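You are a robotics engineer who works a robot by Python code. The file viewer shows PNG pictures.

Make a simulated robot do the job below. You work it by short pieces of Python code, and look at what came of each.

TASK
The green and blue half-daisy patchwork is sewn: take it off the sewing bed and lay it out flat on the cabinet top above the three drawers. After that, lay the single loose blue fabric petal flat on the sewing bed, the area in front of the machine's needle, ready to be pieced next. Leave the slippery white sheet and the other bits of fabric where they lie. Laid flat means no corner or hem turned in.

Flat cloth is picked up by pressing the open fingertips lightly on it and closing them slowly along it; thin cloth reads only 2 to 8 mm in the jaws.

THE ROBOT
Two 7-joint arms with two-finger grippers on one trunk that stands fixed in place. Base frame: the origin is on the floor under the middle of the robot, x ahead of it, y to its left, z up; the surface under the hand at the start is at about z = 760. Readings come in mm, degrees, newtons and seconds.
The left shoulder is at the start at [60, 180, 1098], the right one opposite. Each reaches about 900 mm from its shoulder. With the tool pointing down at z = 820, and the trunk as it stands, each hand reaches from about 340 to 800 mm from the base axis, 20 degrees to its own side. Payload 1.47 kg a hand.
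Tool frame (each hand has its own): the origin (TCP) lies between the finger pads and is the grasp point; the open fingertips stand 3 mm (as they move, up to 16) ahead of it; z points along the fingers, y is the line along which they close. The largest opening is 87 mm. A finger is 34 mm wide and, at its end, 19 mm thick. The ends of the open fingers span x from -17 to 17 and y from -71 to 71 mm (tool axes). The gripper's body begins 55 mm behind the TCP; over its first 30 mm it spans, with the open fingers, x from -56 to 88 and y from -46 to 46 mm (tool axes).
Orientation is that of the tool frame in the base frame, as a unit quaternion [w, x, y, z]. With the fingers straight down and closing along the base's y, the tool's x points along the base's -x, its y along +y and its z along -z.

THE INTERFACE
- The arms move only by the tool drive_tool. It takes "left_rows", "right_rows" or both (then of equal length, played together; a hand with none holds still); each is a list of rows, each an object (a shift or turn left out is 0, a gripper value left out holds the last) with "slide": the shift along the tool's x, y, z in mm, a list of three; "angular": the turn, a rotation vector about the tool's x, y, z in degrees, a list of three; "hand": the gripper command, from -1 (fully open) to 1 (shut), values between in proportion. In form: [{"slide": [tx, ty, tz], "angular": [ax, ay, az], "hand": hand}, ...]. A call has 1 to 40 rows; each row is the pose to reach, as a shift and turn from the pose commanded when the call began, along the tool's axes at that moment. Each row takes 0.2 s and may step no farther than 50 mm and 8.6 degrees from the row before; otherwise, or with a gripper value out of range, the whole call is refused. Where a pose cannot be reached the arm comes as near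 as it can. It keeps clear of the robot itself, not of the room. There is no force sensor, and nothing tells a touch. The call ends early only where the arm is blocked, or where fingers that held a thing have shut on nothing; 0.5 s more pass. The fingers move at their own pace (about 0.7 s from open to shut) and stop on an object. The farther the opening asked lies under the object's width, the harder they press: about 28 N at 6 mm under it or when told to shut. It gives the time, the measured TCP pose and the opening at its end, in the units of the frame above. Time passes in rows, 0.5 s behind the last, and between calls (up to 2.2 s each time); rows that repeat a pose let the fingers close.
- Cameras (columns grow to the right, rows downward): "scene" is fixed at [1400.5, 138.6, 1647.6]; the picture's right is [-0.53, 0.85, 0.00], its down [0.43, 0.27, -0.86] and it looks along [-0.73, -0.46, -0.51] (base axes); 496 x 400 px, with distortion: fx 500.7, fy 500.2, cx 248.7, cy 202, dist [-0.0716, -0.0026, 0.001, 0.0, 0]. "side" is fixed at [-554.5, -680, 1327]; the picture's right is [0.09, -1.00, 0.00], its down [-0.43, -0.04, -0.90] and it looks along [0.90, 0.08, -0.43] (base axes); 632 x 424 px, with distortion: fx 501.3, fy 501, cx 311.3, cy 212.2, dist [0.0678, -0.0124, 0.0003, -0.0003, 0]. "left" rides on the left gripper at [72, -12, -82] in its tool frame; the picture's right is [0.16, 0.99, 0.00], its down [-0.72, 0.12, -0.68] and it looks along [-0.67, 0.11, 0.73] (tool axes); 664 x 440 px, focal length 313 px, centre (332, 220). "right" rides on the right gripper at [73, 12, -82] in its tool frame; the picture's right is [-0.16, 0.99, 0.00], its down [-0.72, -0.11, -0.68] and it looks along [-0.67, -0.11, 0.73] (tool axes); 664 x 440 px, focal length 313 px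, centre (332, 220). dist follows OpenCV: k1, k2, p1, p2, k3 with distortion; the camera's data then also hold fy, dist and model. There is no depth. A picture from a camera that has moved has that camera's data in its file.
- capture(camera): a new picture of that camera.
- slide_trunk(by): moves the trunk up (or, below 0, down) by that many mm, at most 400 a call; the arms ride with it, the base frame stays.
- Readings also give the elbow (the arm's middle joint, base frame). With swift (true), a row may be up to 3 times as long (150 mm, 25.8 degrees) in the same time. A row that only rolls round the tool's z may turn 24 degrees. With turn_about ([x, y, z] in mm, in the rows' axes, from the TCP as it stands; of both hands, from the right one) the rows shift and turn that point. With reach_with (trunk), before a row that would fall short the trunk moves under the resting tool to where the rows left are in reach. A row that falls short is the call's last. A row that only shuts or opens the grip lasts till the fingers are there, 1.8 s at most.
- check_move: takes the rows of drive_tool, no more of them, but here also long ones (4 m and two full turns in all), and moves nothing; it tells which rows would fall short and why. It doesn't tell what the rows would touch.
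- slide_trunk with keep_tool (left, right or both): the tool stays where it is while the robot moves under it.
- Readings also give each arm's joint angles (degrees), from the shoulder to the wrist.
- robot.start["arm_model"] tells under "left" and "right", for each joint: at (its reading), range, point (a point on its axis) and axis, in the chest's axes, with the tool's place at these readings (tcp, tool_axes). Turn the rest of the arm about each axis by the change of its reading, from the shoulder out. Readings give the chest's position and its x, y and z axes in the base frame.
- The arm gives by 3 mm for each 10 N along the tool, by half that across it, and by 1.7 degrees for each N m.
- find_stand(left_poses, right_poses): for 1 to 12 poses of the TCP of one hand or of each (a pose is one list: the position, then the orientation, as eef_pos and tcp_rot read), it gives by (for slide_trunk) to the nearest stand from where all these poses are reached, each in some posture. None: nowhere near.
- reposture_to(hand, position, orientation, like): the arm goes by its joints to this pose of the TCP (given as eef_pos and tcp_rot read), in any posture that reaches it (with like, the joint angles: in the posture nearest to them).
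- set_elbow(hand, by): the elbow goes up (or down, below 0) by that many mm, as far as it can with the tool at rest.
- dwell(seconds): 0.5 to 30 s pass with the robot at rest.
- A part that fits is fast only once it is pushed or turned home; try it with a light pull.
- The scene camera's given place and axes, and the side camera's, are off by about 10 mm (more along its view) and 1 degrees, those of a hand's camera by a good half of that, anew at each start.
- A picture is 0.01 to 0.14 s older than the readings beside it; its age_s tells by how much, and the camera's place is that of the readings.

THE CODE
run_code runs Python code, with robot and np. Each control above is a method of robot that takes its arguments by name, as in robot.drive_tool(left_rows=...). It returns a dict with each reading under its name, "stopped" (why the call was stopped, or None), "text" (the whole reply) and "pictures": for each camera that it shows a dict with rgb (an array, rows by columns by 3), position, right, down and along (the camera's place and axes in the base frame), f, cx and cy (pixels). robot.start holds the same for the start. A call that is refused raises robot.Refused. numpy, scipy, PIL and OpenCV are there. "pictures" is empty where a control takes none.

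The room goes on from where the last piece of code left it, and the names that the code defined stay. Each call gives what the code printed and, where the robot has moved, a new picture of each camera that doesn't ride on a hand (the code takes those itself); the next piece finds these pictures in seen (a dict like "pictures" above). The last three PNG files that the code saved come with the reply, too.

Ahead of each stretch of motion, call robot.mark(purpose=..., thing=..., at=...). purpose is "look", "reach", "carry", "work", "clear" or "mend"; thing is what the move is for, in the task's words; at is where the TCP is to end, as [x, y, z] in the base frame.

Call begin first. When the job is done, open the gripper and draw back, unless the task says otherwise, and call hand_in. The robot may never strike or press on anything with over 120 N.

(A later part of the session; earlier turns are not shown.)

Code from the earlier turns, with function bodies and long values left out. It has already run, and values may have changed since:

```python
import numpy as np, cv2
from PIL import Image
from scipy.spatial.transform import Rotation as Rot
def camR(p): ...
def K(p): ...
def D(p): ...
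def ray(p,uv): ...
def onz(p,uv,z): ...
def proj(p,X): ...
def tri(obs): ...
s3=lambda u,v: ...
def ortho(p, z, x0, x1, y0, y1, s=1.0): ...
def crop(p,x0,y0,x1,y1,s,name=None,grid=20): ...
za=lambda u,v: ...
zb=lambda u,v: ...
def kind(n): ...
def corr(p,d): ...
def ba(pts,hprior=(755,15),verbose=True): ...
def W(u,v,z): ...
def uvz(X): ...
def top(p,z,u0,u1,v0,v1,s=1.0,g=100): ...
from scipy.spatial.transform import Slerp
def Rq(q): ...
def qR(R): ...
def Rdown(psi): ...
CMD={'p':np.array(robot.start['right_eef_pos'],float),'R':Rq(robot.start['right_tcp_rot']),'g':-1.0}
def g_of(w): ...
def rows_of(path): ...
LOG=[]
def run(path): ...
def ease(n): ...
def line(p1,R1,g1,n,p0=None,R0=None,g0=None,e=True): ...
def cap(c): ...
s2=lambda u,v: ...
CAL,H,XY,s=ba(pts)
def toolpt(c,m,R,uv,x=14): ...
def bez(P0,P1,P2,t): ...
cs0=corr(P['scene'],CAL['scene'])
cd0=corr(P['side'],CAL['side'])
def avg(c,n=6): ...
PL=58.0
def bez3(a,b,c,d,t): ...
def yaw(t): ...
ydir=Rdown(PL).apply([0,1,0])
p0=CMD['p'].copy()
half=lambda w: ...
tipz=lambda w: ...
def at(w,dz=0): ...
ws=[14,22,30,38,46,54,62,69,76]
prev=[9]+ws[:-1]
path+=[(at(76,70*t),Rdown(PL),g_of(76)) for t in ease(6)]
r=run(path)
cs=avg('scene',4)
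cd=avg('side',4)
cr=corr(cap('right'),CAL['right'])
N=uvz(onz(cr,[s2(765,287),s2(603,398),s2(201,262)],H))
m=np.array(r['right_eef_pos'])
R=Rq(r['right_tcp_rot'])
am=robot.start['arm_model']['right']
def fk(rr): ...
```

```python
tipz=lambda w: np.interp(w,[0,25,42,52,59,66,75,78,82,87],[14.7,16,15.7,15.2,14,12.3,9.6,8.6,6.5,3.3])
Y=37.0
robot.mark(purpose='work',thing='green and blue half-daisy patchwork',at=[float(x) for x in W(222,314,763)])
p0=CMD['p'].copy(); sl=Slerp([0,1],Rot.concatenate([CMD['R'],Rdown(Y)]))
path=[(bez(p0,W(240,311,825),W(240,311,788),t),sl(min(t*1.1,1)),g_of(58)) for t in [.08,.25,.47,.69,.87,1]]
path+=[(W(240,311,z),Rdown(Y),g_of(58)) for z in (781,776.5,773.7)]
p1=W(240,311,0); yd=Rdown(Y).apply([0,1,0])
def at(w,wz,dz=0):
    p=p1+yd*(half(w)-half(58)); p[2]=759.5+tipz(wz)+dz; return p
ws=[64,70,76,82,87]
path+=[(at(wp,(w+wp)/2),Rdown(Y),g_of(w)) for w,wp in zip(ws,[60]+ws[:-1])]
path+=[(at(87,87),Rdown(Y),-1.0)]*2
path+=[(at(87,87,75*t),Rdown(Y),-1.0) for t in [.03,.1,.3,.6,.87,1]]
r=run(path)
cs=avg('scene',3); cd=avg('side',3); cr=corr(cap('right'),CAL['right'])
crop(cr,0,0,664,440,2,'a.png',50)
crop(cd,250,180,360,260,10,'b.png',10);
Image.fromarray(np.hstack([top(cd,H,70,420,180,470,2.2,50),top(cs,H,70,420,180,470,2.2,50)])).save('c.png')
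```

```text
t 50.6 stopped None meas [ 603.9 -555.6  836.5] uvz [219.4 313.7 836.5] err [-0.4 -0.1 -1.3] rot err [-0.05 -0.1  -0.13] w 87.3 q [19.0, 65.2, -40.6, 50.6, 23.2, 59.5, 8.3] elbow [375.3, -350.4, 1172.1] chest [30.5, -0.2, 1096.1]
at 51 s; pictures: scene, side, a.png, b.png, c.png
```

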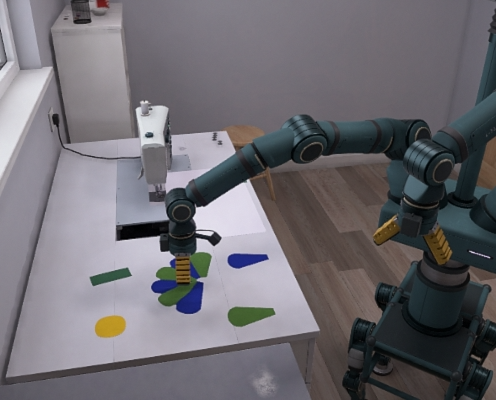

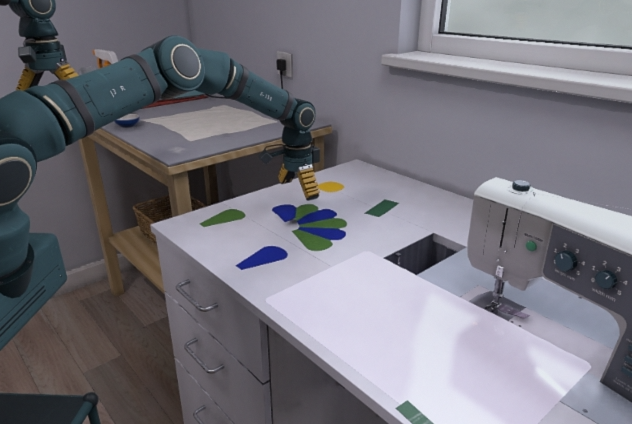

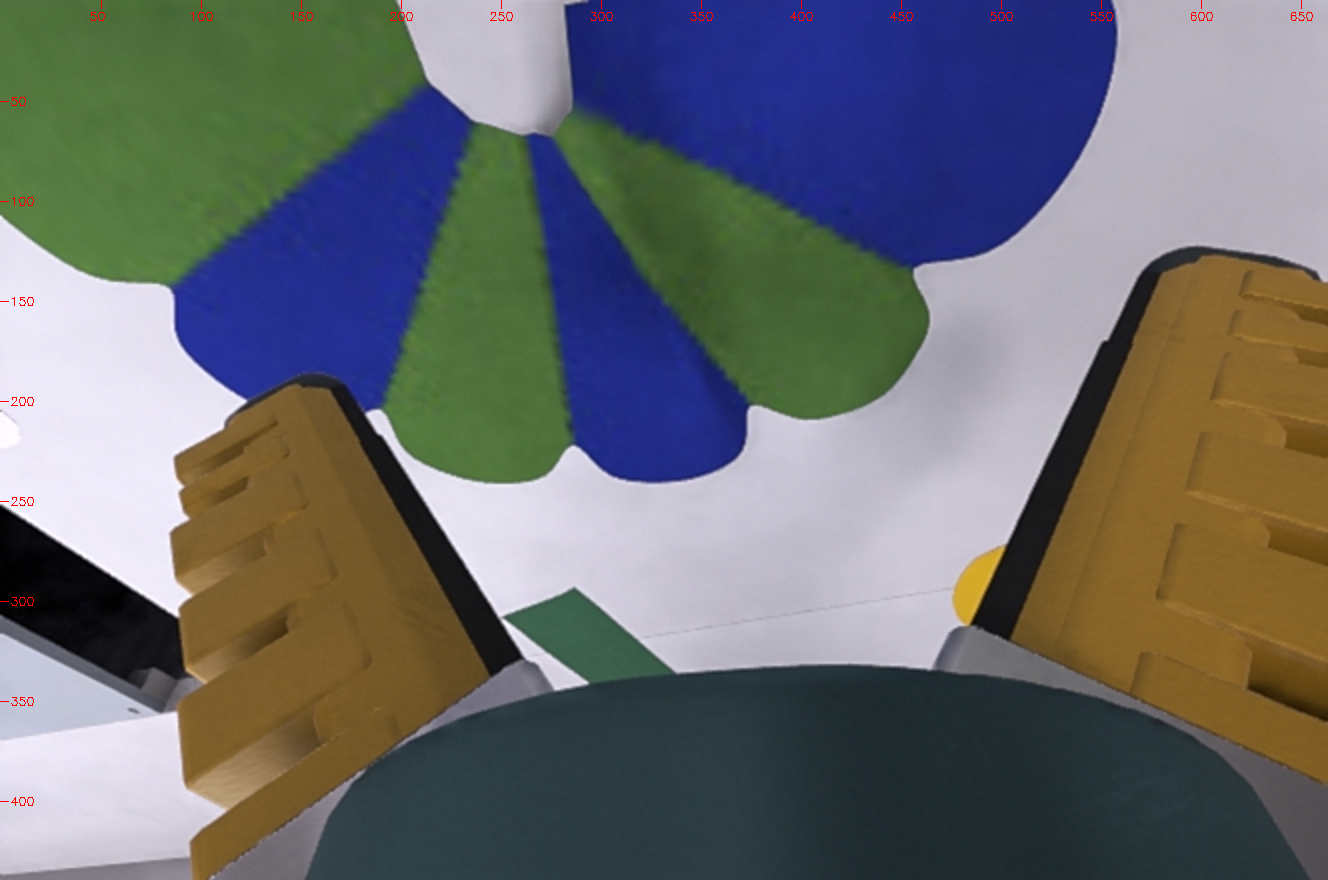

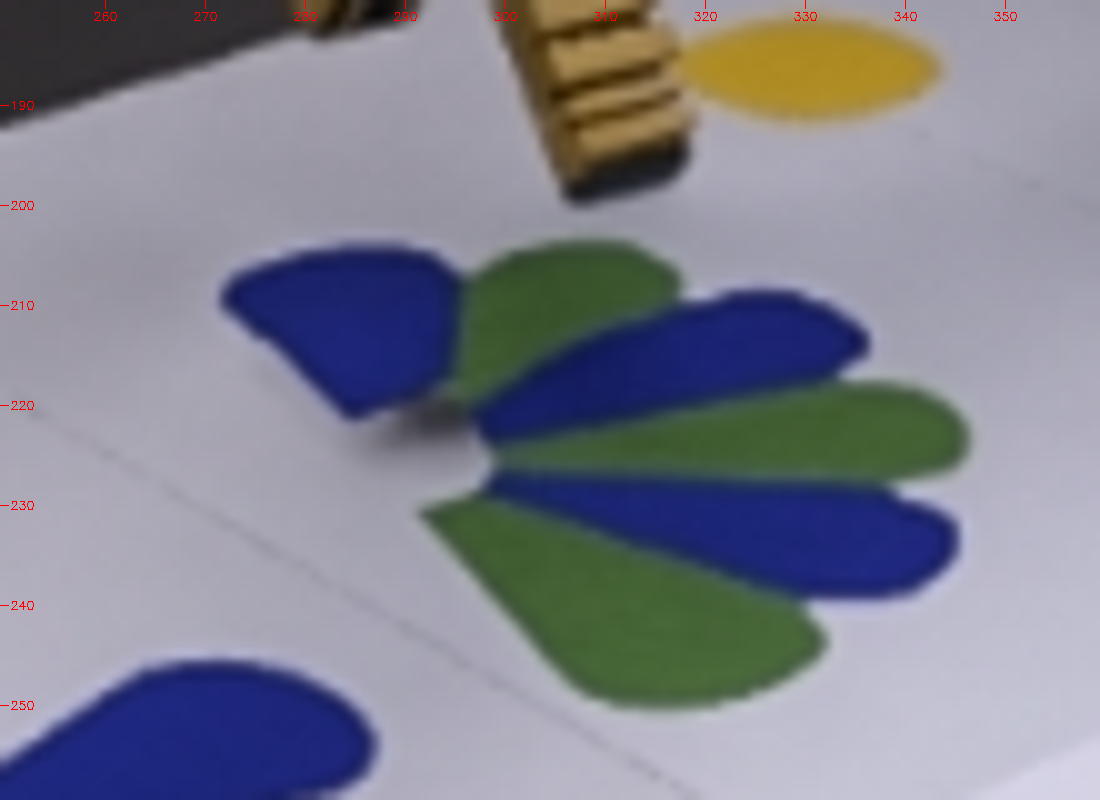

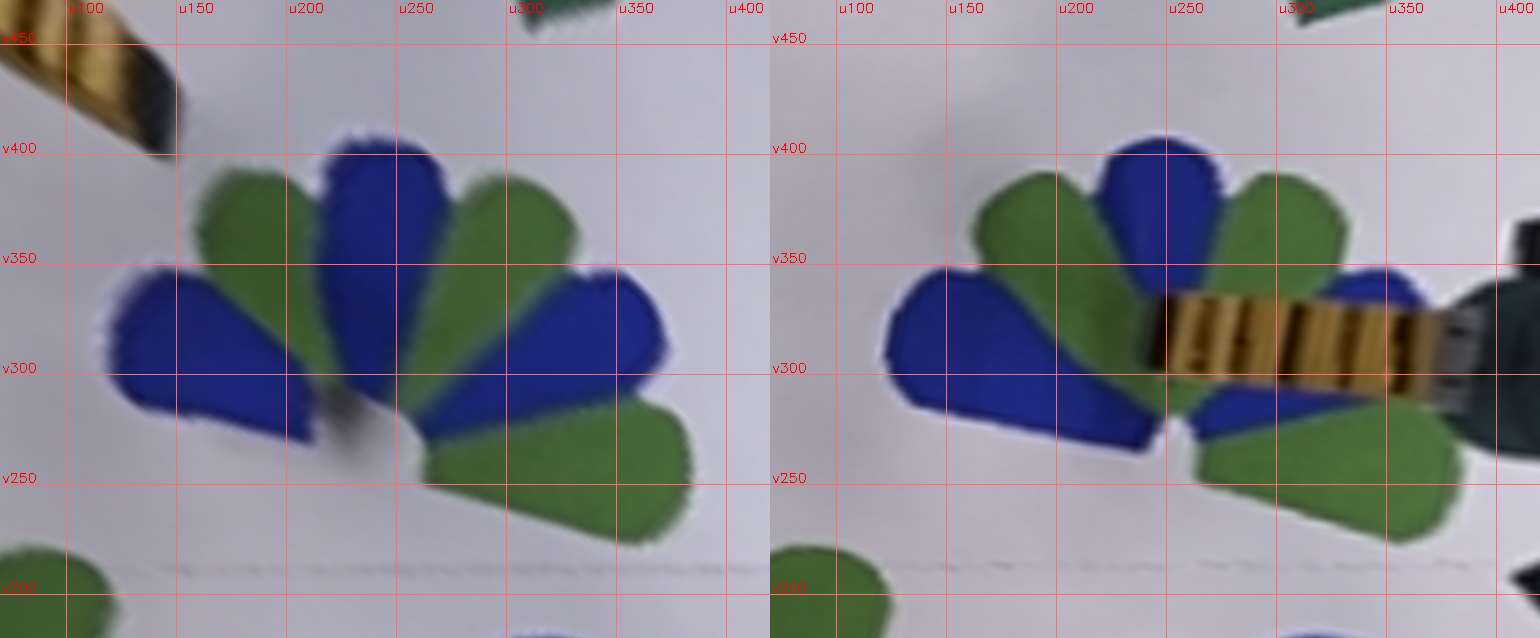

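```python
Image.fromarray(top(cr,H,70,420,180,470,3,50)).save('a.png')
zc=lambda u,v:(250+(u+.5)/10-.5,180+(v+.5)/10-.5)
for n,a,b in [('in1',(565,4),(354,420)),('i12',(574,106),(446,383)),('i23',(554,136),(468,408)),('i34',(524,134),(490,443)),('n12',(913,267),(466,273)),('n23',(749,406),(683,300)),('n34',(574,445),(836,379)),('n45',(383,410),(880,484)),('n56',(172,287),(797,597))]:
    X,e=tri([(cr,s2(*a)),(cd,zc(*b))]); print(n,uvz(X).round(1),e)
N=uvz(onz(cr,[s2(913,267),s2(172,287)],H)); print(np.linalg.norm(N[0]-N[1]))
```

```text
in1 [228.6 261.2 768.4] [array([  1.6, -12. ]), array([ 1.5, -0.4])]
i12 [235.1 280.5 773.8] [array([-0.2,  1.3]), array([-0.2,  0. ])]
i23 [241.7 284.2 768.7] [array([ 0.3, -3.1]), array([ 0.4, -0.2])]
i34 [250.  283.9 761.8] [array([ 0.2, -1.8]), array([ 0.3, -0.1])]
n12 [168.3 342.5 762.9] [array([ 0.6, -2.5]), array([ 0.4, -0.2])]
n23 [218.8 375.9 762.5] [array([ 0. , -1.9]), array([ 0.3, -0.3])]
n34 [278.  376.8 760.5] [array([-0. , -1.8]), array([ 0.3, -0.4])]
n45 [329.2 344.4 760.8] [array([-0. , -1.9]), array([ 0.3, -0.4])]
n56 [358.1 290.4 760. ] [array([-0.2, -2.3]), array([ 0.4, -0.3])]
201.0591473245637
at 51 s; pictures: a.png
```

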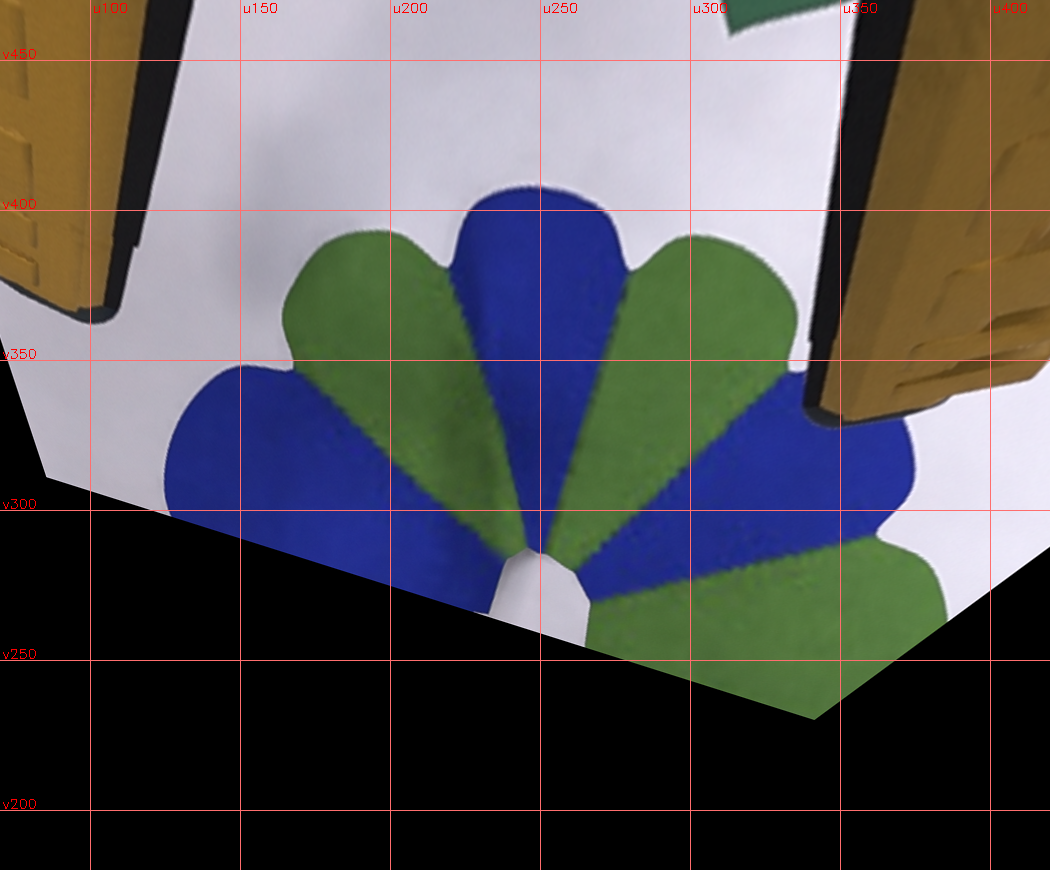

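```python
Y=50.0
robot.mark(purpose='work',thing='green and blue half-daisy patchwork',at=[float(x) for x in W(232,296,774)])
p0=CMD['p'].copy(); sl=Slerp([0,1],Rot.concatenate([CMD['R'],Rdown(Y)]))
path=[(bez(p0,W(232,296,825),W(232,296,796),t),sl(min(t*1.1,1)),1.0) for t in [.06,.2,.4,.62,.83,1]]
path+=[(W(232,296,z),Rdown(Y),1.0) for z in (790,785,781,778,775.5,774)]
r=run(path)
cs=avg('scene',3); cd=avg('side',3); cr=corr(cap('right'),CAL['right'])
crop(cr,0,0,664,440,2,'a.png',50)
crop(cd,250,180,360,260,10,'b.png',10);
Image.fromarray(np.hstack([top(cd,H,70,420,180,470,2.2,50),top(cs,H,70,420,180,470,2.2,50)])).save('c.png')
print(fk(r))
```

```text
t 53.2 stopped None meas [ 583.5 -551.9  775. ] uvz [231.2 296.7 775. ] err [1.  0.1 1. ] rot err [-0.04 -0.11 -0.35] w 0.0 q [21.8, 67.6, -36.1, 55.0, 21.4, 51.3, -5.4] elbow [374.8, -360.5, 1151.2] chest [30.2, 0.1, 1096.2]
[ 584.8179031  -552.19128191  774.50012919]
at 54 s; pictures: scene, side, a.png, b.png, c.png
```

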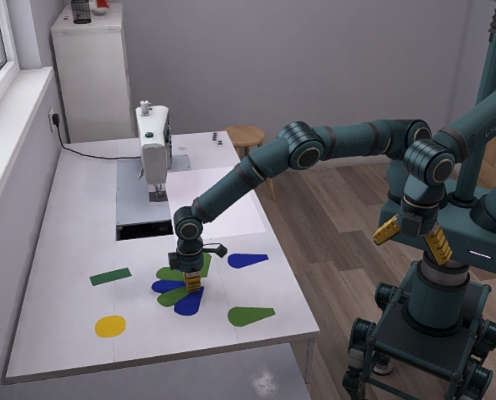

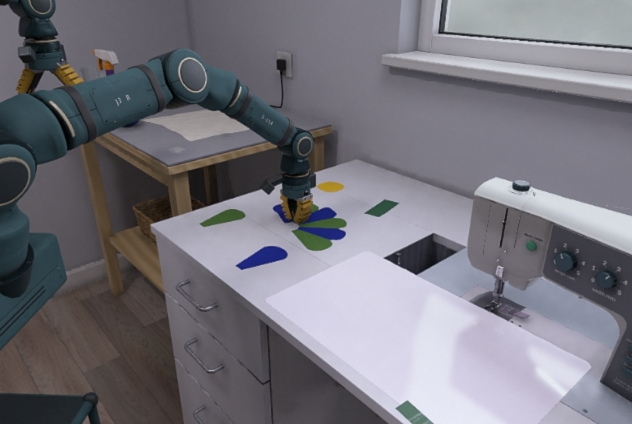

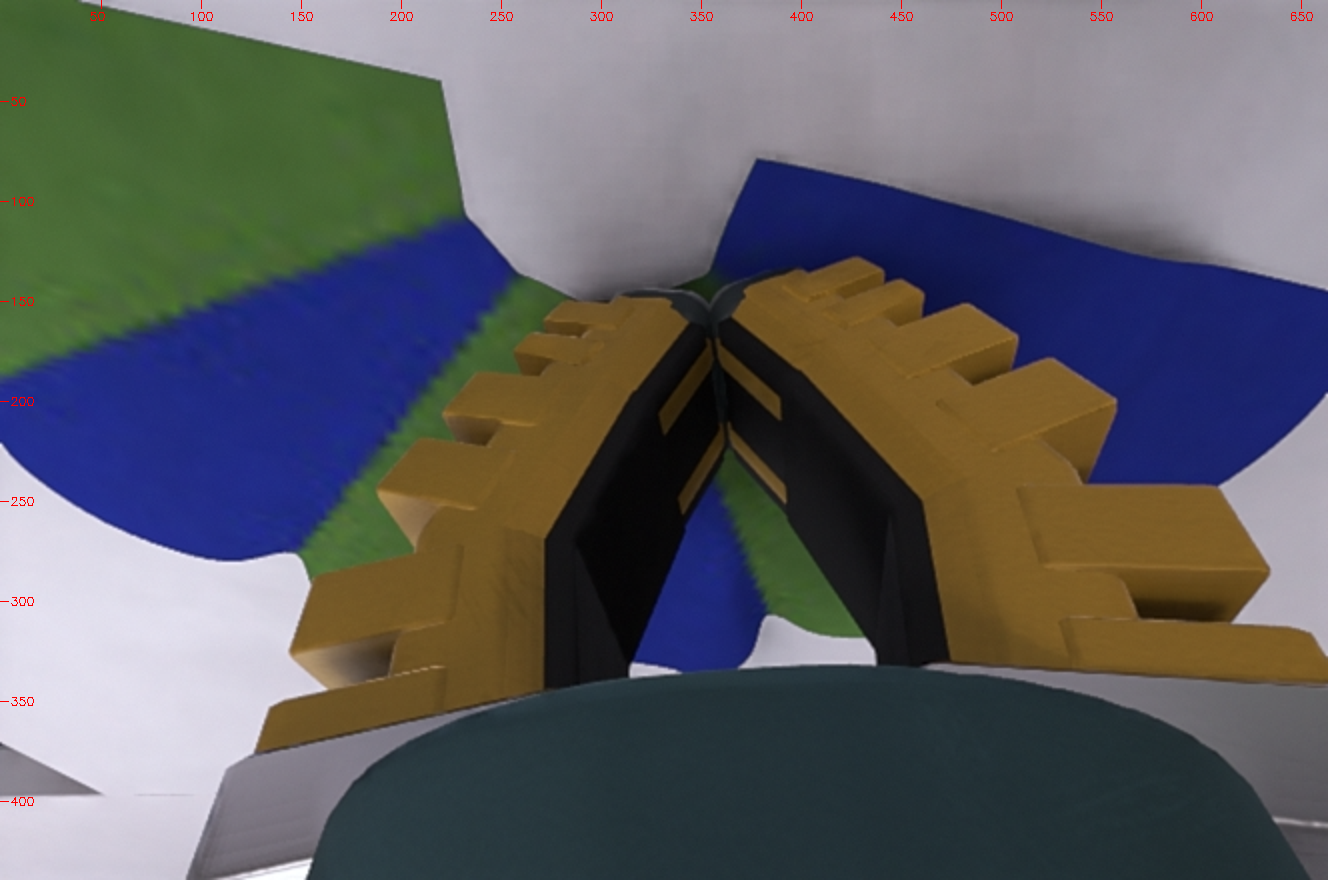

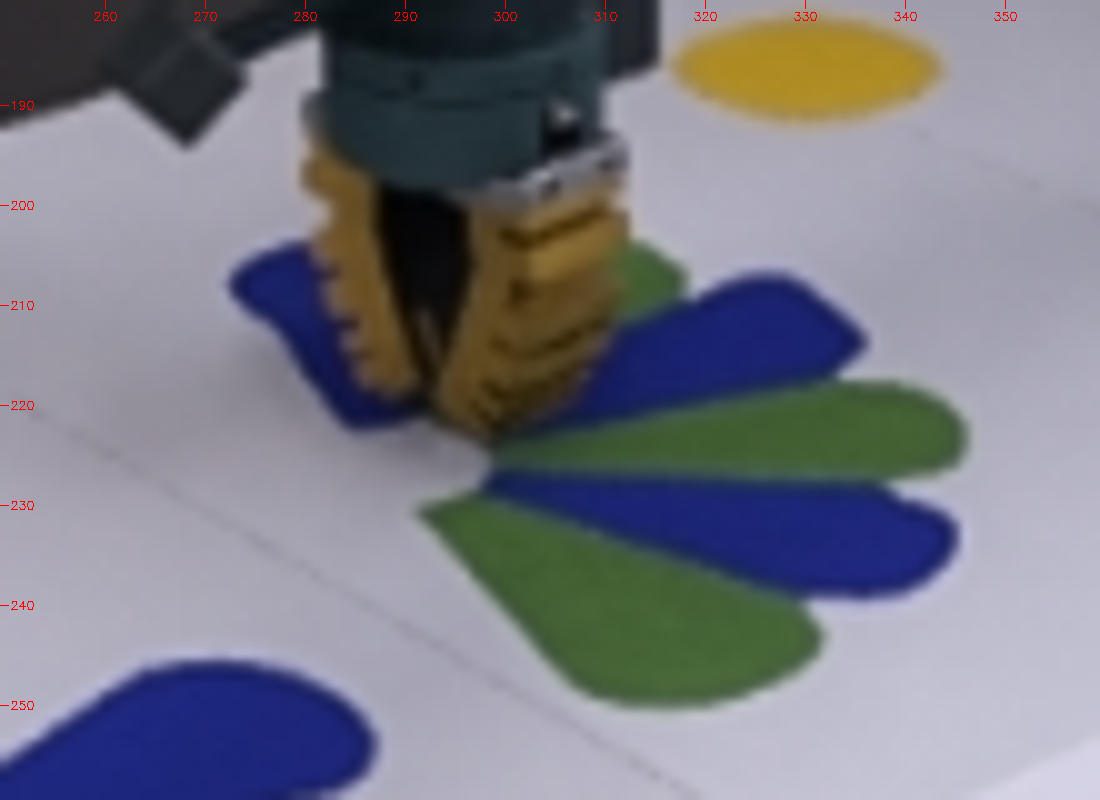

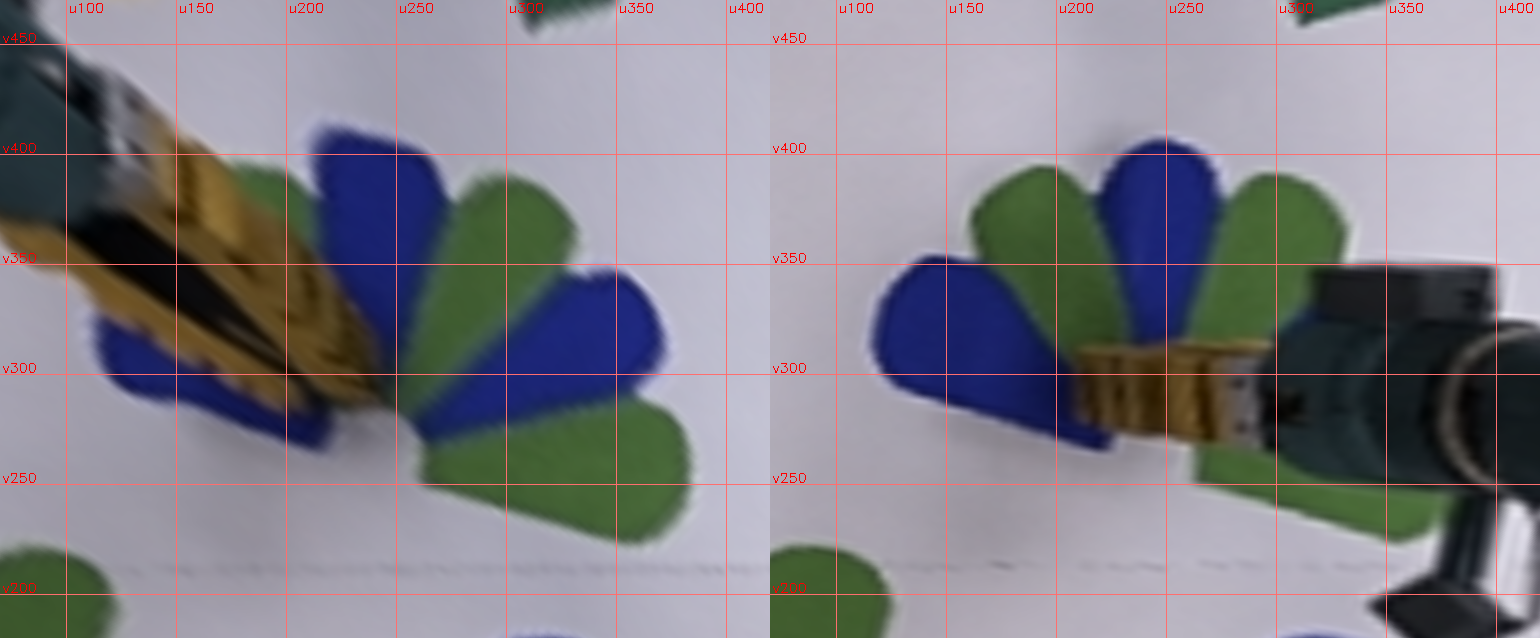

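```python
robot.mark(purpose='clear',thing='green and blue half-daisy patchwork',at=[float(x) for x in W(245,255,835)])
p0=CMD['p'].copy()
path=[(W(232,296,z),Rdown(Y),1.0) for z in (776,780,787)]
path+=[(bez(W(232,296,787),W(232,296,830),W(245,255,835),t),Rdown(Y+8*t*t),1.0) for t in [.15,.38,.65,.88,1]]
r=run(path)
cs=avg('scene',3); cd=avg('side',3); cr=corr(cap('right'),CAL['right'])
crop(cr,0,0,664,440,2,'a.png',50)
crop(cd,250,180,360,260,10,'b.png',10);
Image.fromarray(np.hstack([top(cd,H,70,420,180,470,2.2,50),top(cs,H,70,420,180,470,2.2,50)])).save('c.png')
```

```text
t 55.7 stopped None meas [ 546.1 -532.4  832.6] uvz [243.9 256.4 832.6] err [ 1.8 -0.3 -2.4] rot err [-0.06 -0.22  0.2 ] w 0.0 q [16.5, 54.5, -35.6, 74.3, 17.3, 45.4, -15.0] elbow [353.4, -350.0, 1235.0] chest [30.6, -0.2, 1096.1]
at 56 s; pictures: scene, side, a.png, b.png, c.png
```

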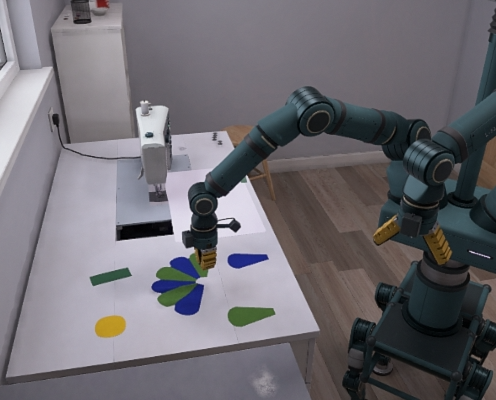

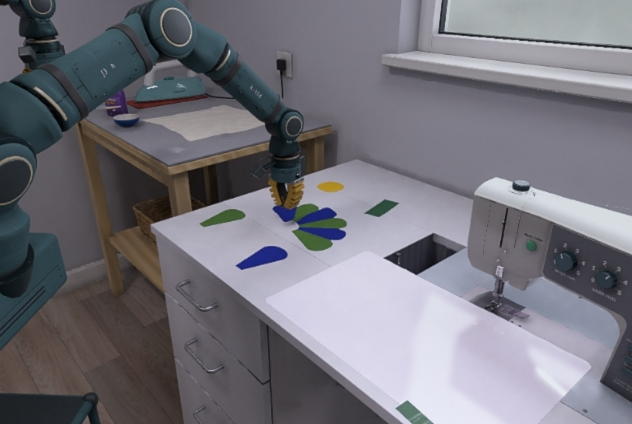

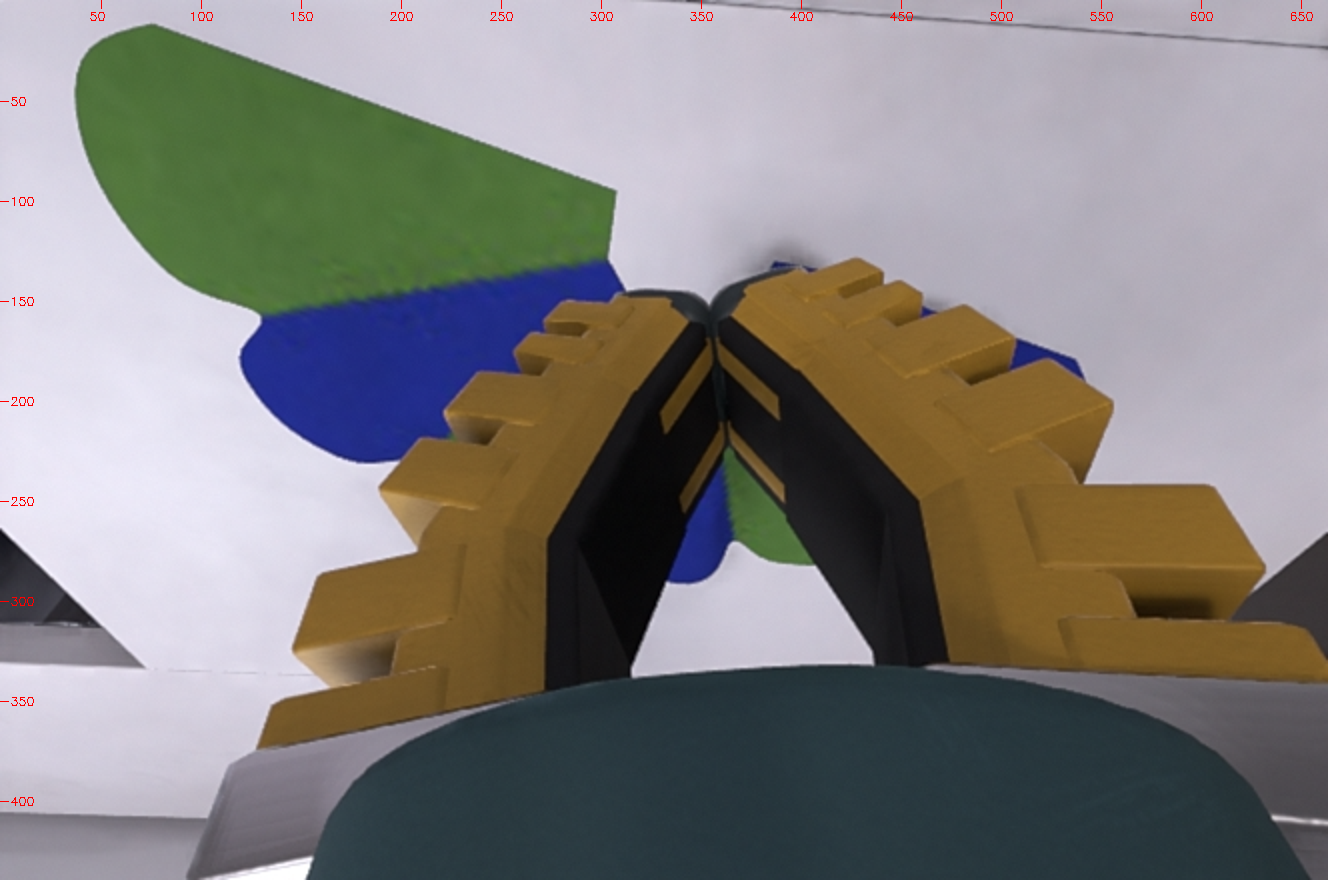

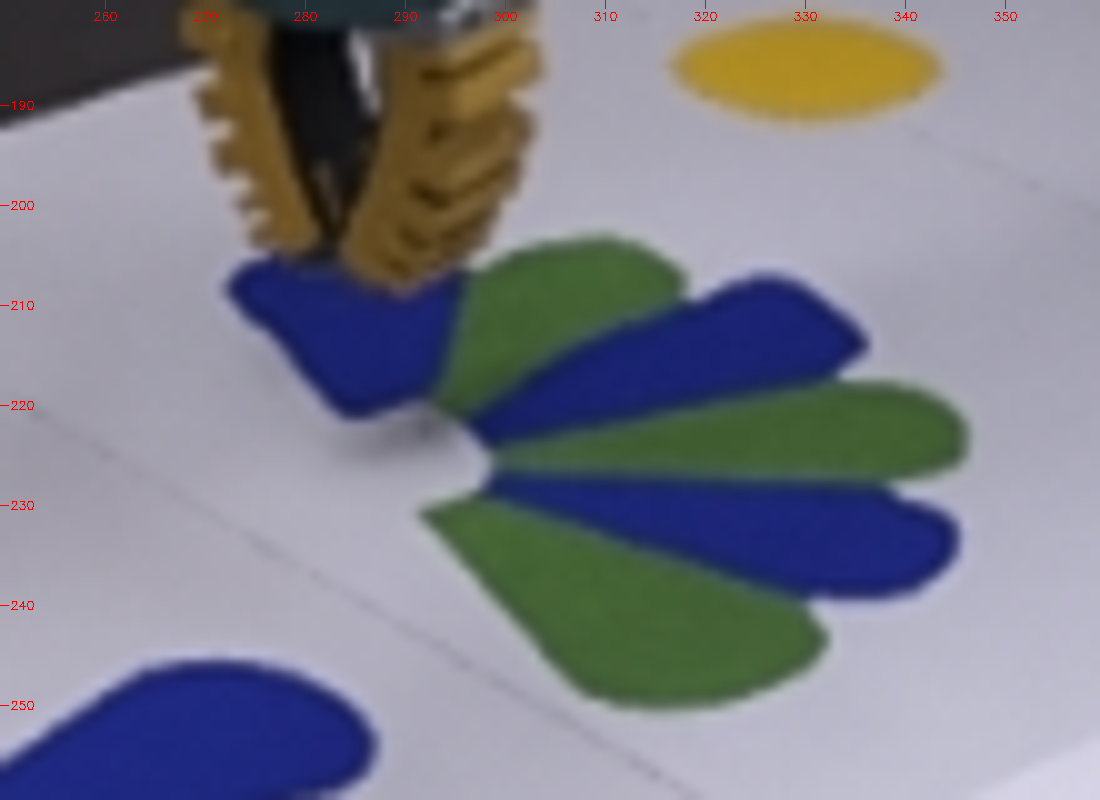

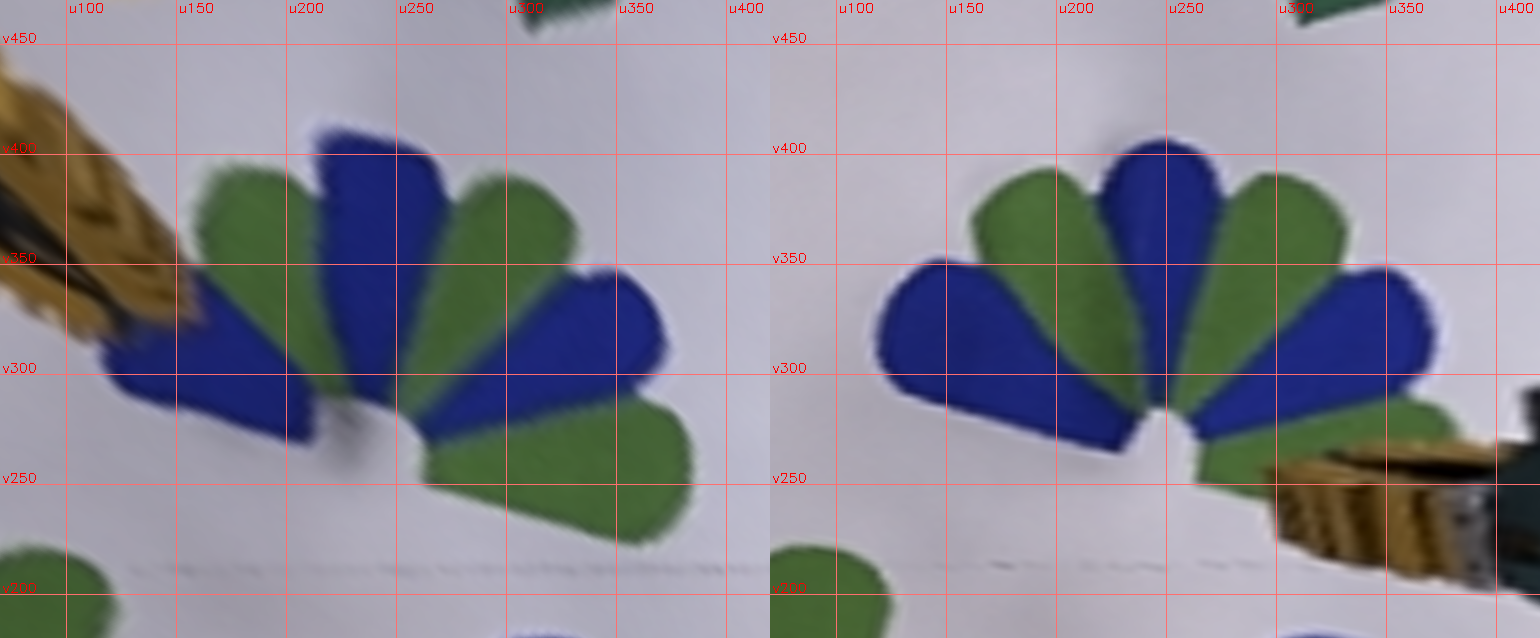

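```python
def blob(c,kindc,u0,u1,v0,v1,s=2):
    im=top(c,H,u0,u1,v0,v1,s,0).astype(int)
    mk=(im[...,2]-im[...,0]>55) if kindc=='b' else (im[...,1]-im[...,0]>12)
    n,l,st,ce=cv2.connectedComponentsWithStats(mk.astype(np.uint8)); i=1+np.argmax(st[1:,4])
    yy,xx=np.nonzero(l==i); Q=np.c_[u0+xx/s,v1-yy/s]; ev,E=np.linalg.eigh(np.cov(Q.T))
    return dict(c=Q.mean(0).round(1),lo=Q.min(0),hi=Q.max(0),ang=round(np.degrees(np.arctan2(E[1,1],E[0,1]))%180,1),area=len(Q)/s/s)
for c in (cs,cd,cs0,cd0): print(blob(c,'b',250,400,30,200))
YP=135.0
robot.mark(purpose='reach',thing='loose blue fabric petal',at=[float(x) for x in W(319.5,124,774)])
p0=CMD['p'].copy(); sl=Slerp([0,1],Rot.concatenate([CMD['R'],Rdown(YP)]))
r=run([(bez(p0,W(319.5,124,850),W(319.5,124,794),t),sl(min(t,1)),g_of(54)) for t in ease(14)])
cr=corr(cap('right'),CAL['right']); crop(cr,0,0,664,440,2,'a.png',50)
m=np.array(r['right_eef_pos']); R=Rq(r['right_tcp_rot'])
im=top(cr,H,240,400,20,220,4,50)
for sgn in(1,-1):
    T=uvz([m+R.apply([x,sgn*y,12]) for x,y in((-15,33),(15,33),(15,41),(-15,41))])
    cv2.polylines(im,[np.int32(np.c_[(T[:,0]-240)*4,(220-T[:,1])*4])],True,(255,255,0),1)
Image.fromarray(im).save('b.png')
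```

```text
{'c': array([319.7, 128.1]), 'lo': array([284. ,  60.5]), 'hi': array([354.5, 180. ]), 'ang': np.float64(90.3), 'area': 5814.0}
{'c': array([318.8, 126.7]), 'lo': array([283.5,  59. ]), 'hi': array([354.5, 179. ]), 'ang': np.float64(89.9), 'area': 5899.0}
{'c': array([319.7, 128. ]), 'lo': array([284. ,  60.5]), 'hi': array([355., 180.]), 'ang': np.float64(90.4), 'area': 5845.25}
{'c': array([318.8, 126.7]), 'lo': array([283.,  59.]), 'hi': array([354., 179.]), 'ang': np.float64(90.1), 'area': 5922.0}
t 58.8 stopped None meas [ 400.1 -493.5  795.5] uvz [319.9 125.8 795.5] err [ 1.  -1.6  1.5] rot err [ 0.17  0.19 -0.33] w 54.9 q [30.4, 40.3, -18.1, 107.1, -8.2, 20.5, -80.4] elbow [281.2, -403.7, 1285.4] chest [30.4, 0.1, 1098.1]
at 59 s; pictures: scene, side, a.png, b.png
```

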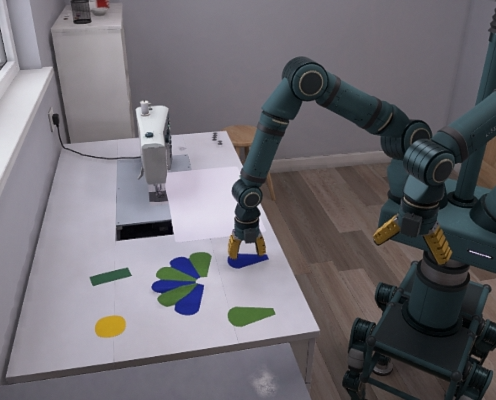

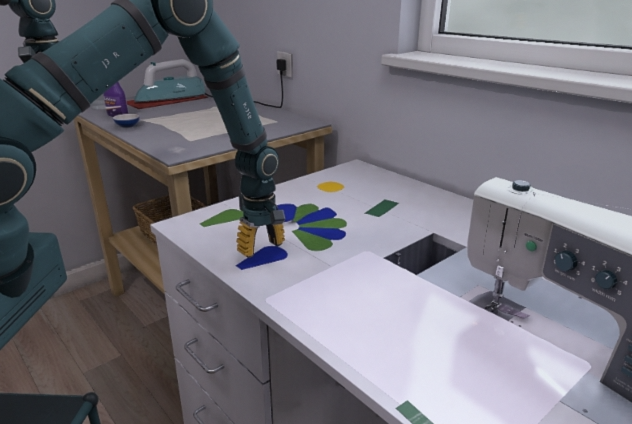

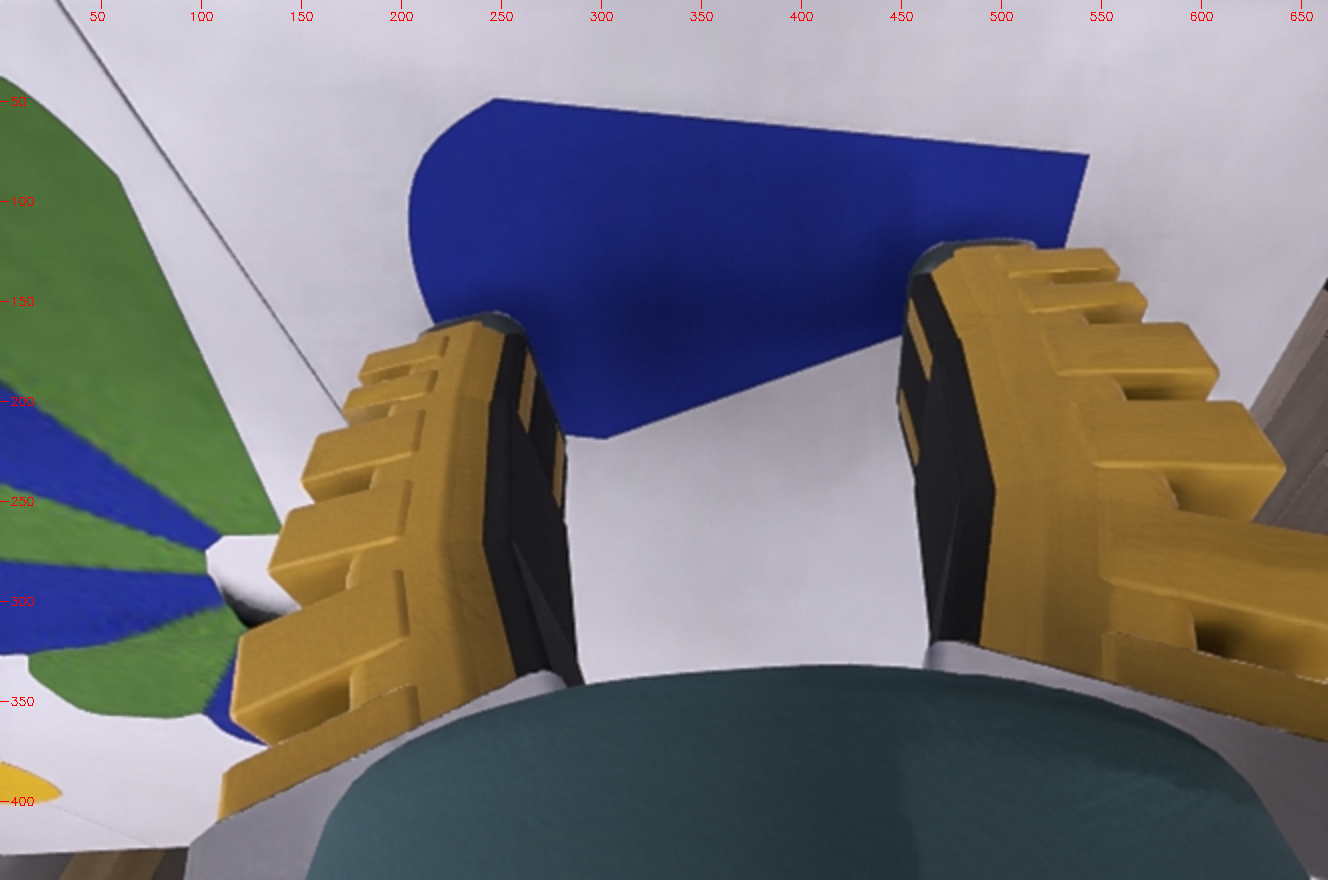

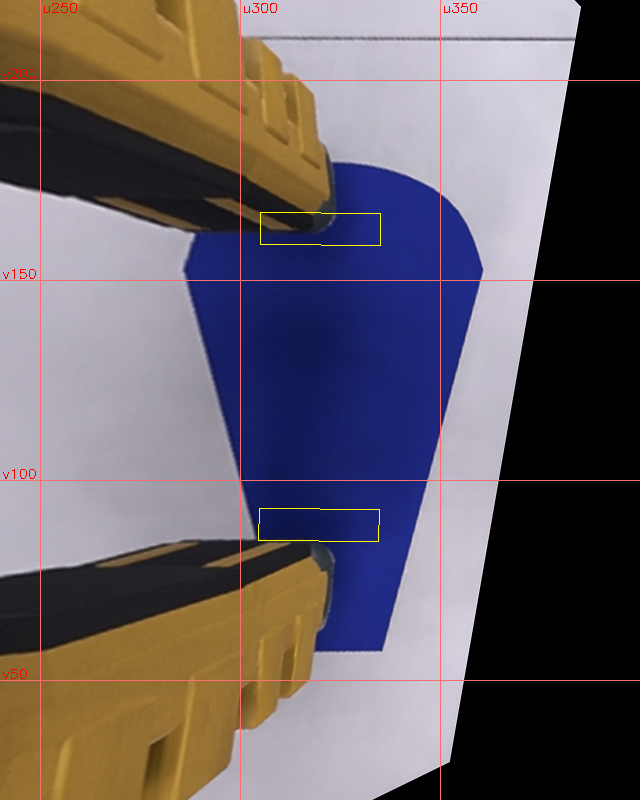

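```python
print(fk(r))
robot.mark(purpose='reach',thing='loose blue fabric petal',at=[float(x) for x in W(321.5,123,774)])
path=line(W(321.5,123,773.5),Rdown(YP),g_of(54),5)
path+=[(W(321.5,123,z),Rdown(YP),g_of(w)) for w,z in zip([44,34,24,14,0],[774,774.5,774.5,774.5,774.5])]
r=run(path); print(fk(r))
crop(cap('right'),0,0,664,440,2,'a.png',50)
crop(cap('side'),210,200,320,290,9,'b.png',10);
```

```text
[ 401.12588732 -492.84496536  793.61108151]
t 67.4 stopped None meas [ 398.6 -491.3  776.1] uvz [319.4 123.2 776.1] err [1.6 1.3 1.6] rot err [-0.02 -0.26  0.03] w 6.2 q [31.6, 42.5, -17.5, 106.6, -8.4, 18.3, -80.6] elbow [285.1, -407.6, 1272.7] chest [30.3, 0.2, 1098.1]
[ 399.26647959 -492.9601098   775.93375241]
at 67 s; pictures: scene, side, a.png, b.png
```

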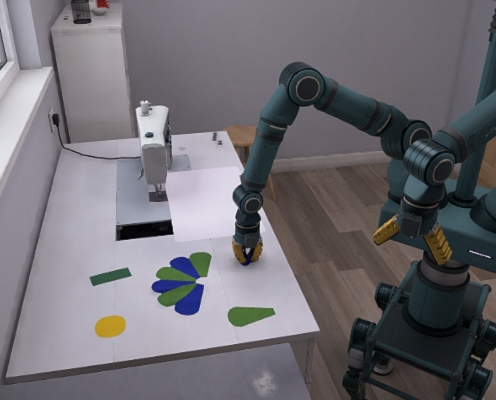

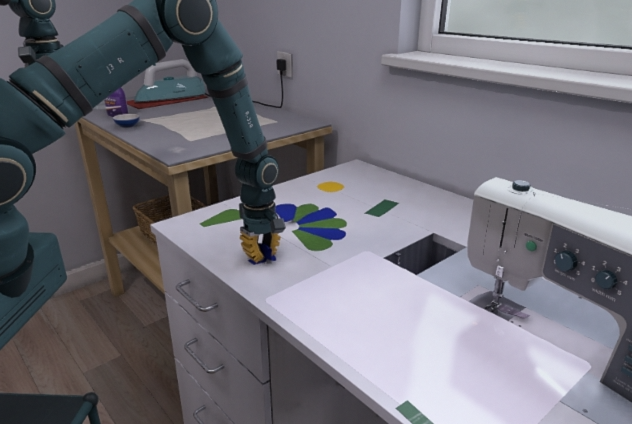

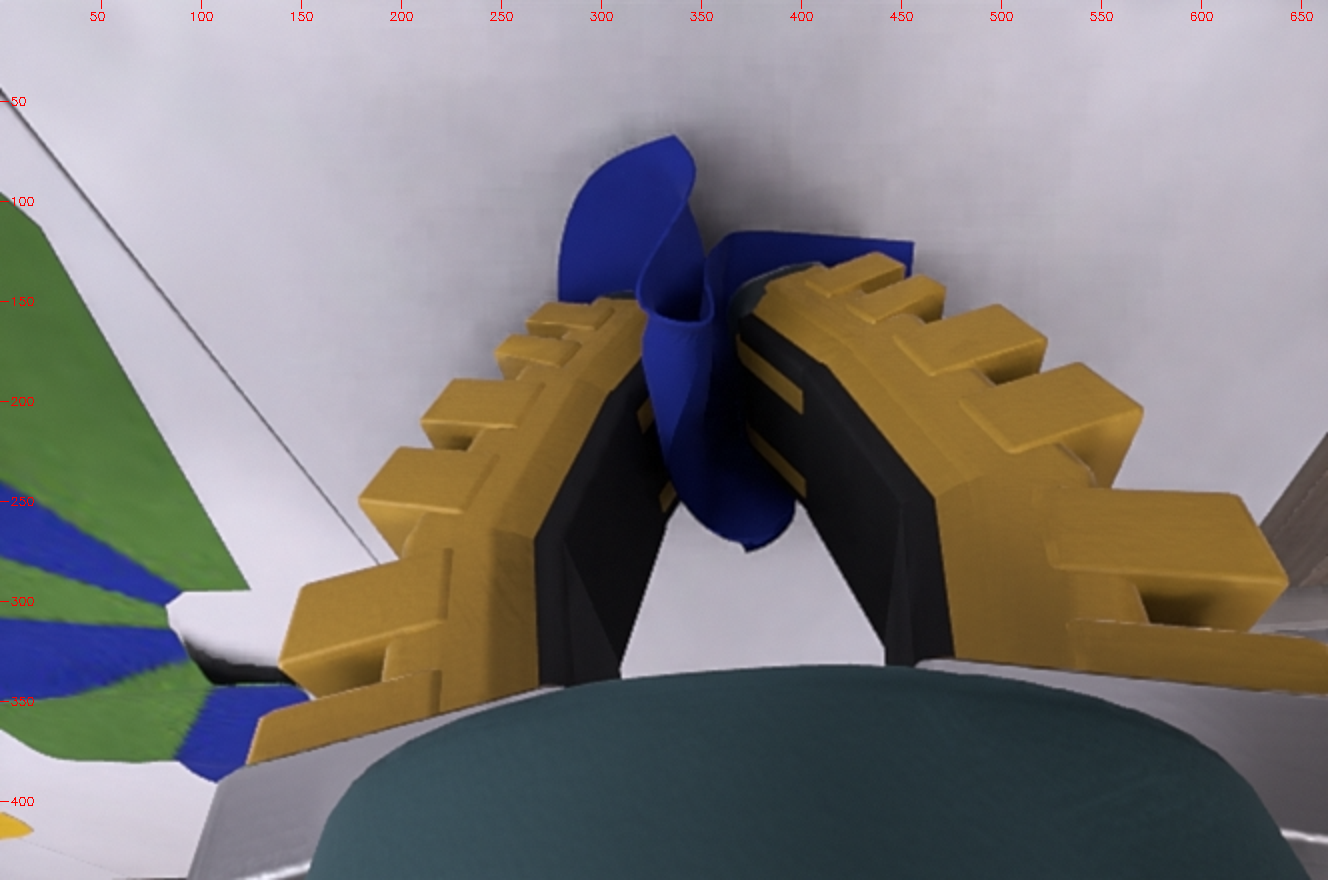

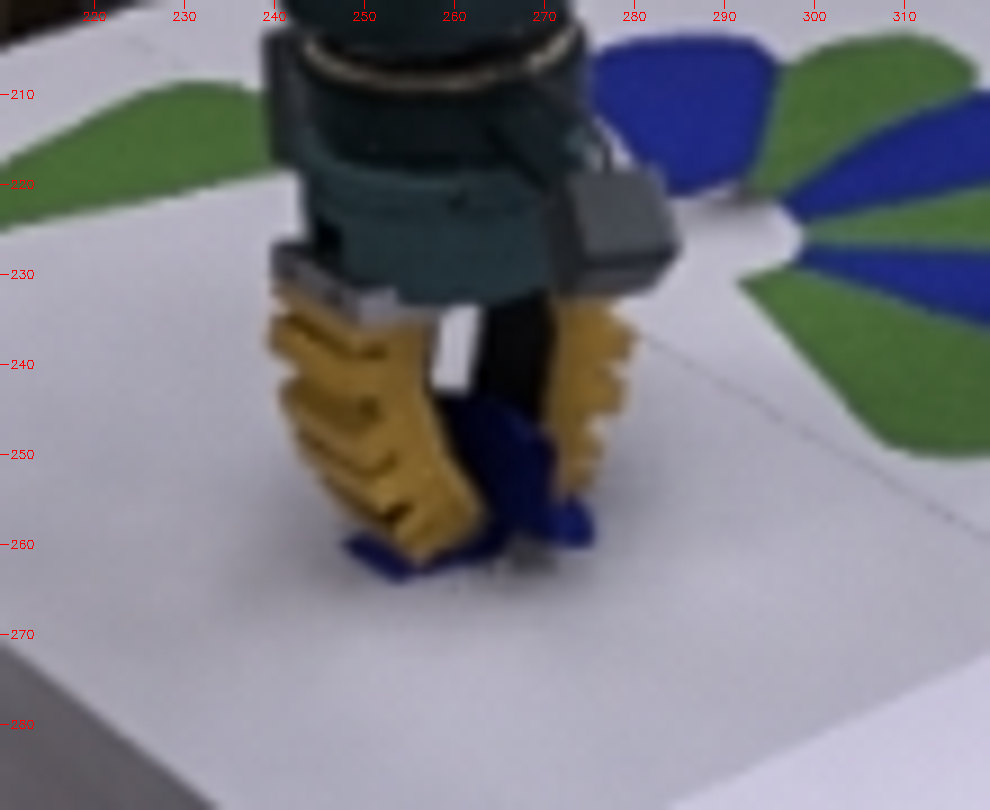

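```python
robot.mark(purpose='carry',thing='loose blue fabric petal',at=[float(x) for x in W(730,212,776)])
p0=CMD['p'].copy()
r=run([(bez(p0,W(326,124,793),W(390,138,793),t),Rdown(YP),1.0) for t in ease(7)])
crop(cap('right'),0,0,664,440,2,'a.png',50)
crop(cap('side'),225,205,335,295,9,'b.png',10);
crop(cap('scene'),205,205,285,275,12,'c.png',10);
```

```text
t 69.2 stopped None meas [ 360.8 -553.   791.7] uvz [389.7 140.2 791.7] err [ 1.8 -1.4 -1.3] rot err [ 0.04 -0.11  0.03] w 6.2 q [41.9, 38.9, -13.8, 103.7, -9.3, 22.6, -88.5] elbow [244.0, -438.5, 1280.7] chest [30.4, 0.1, 1098.1]
at 69 s; pictures: scene, side, a.png, b.png, c.png
```

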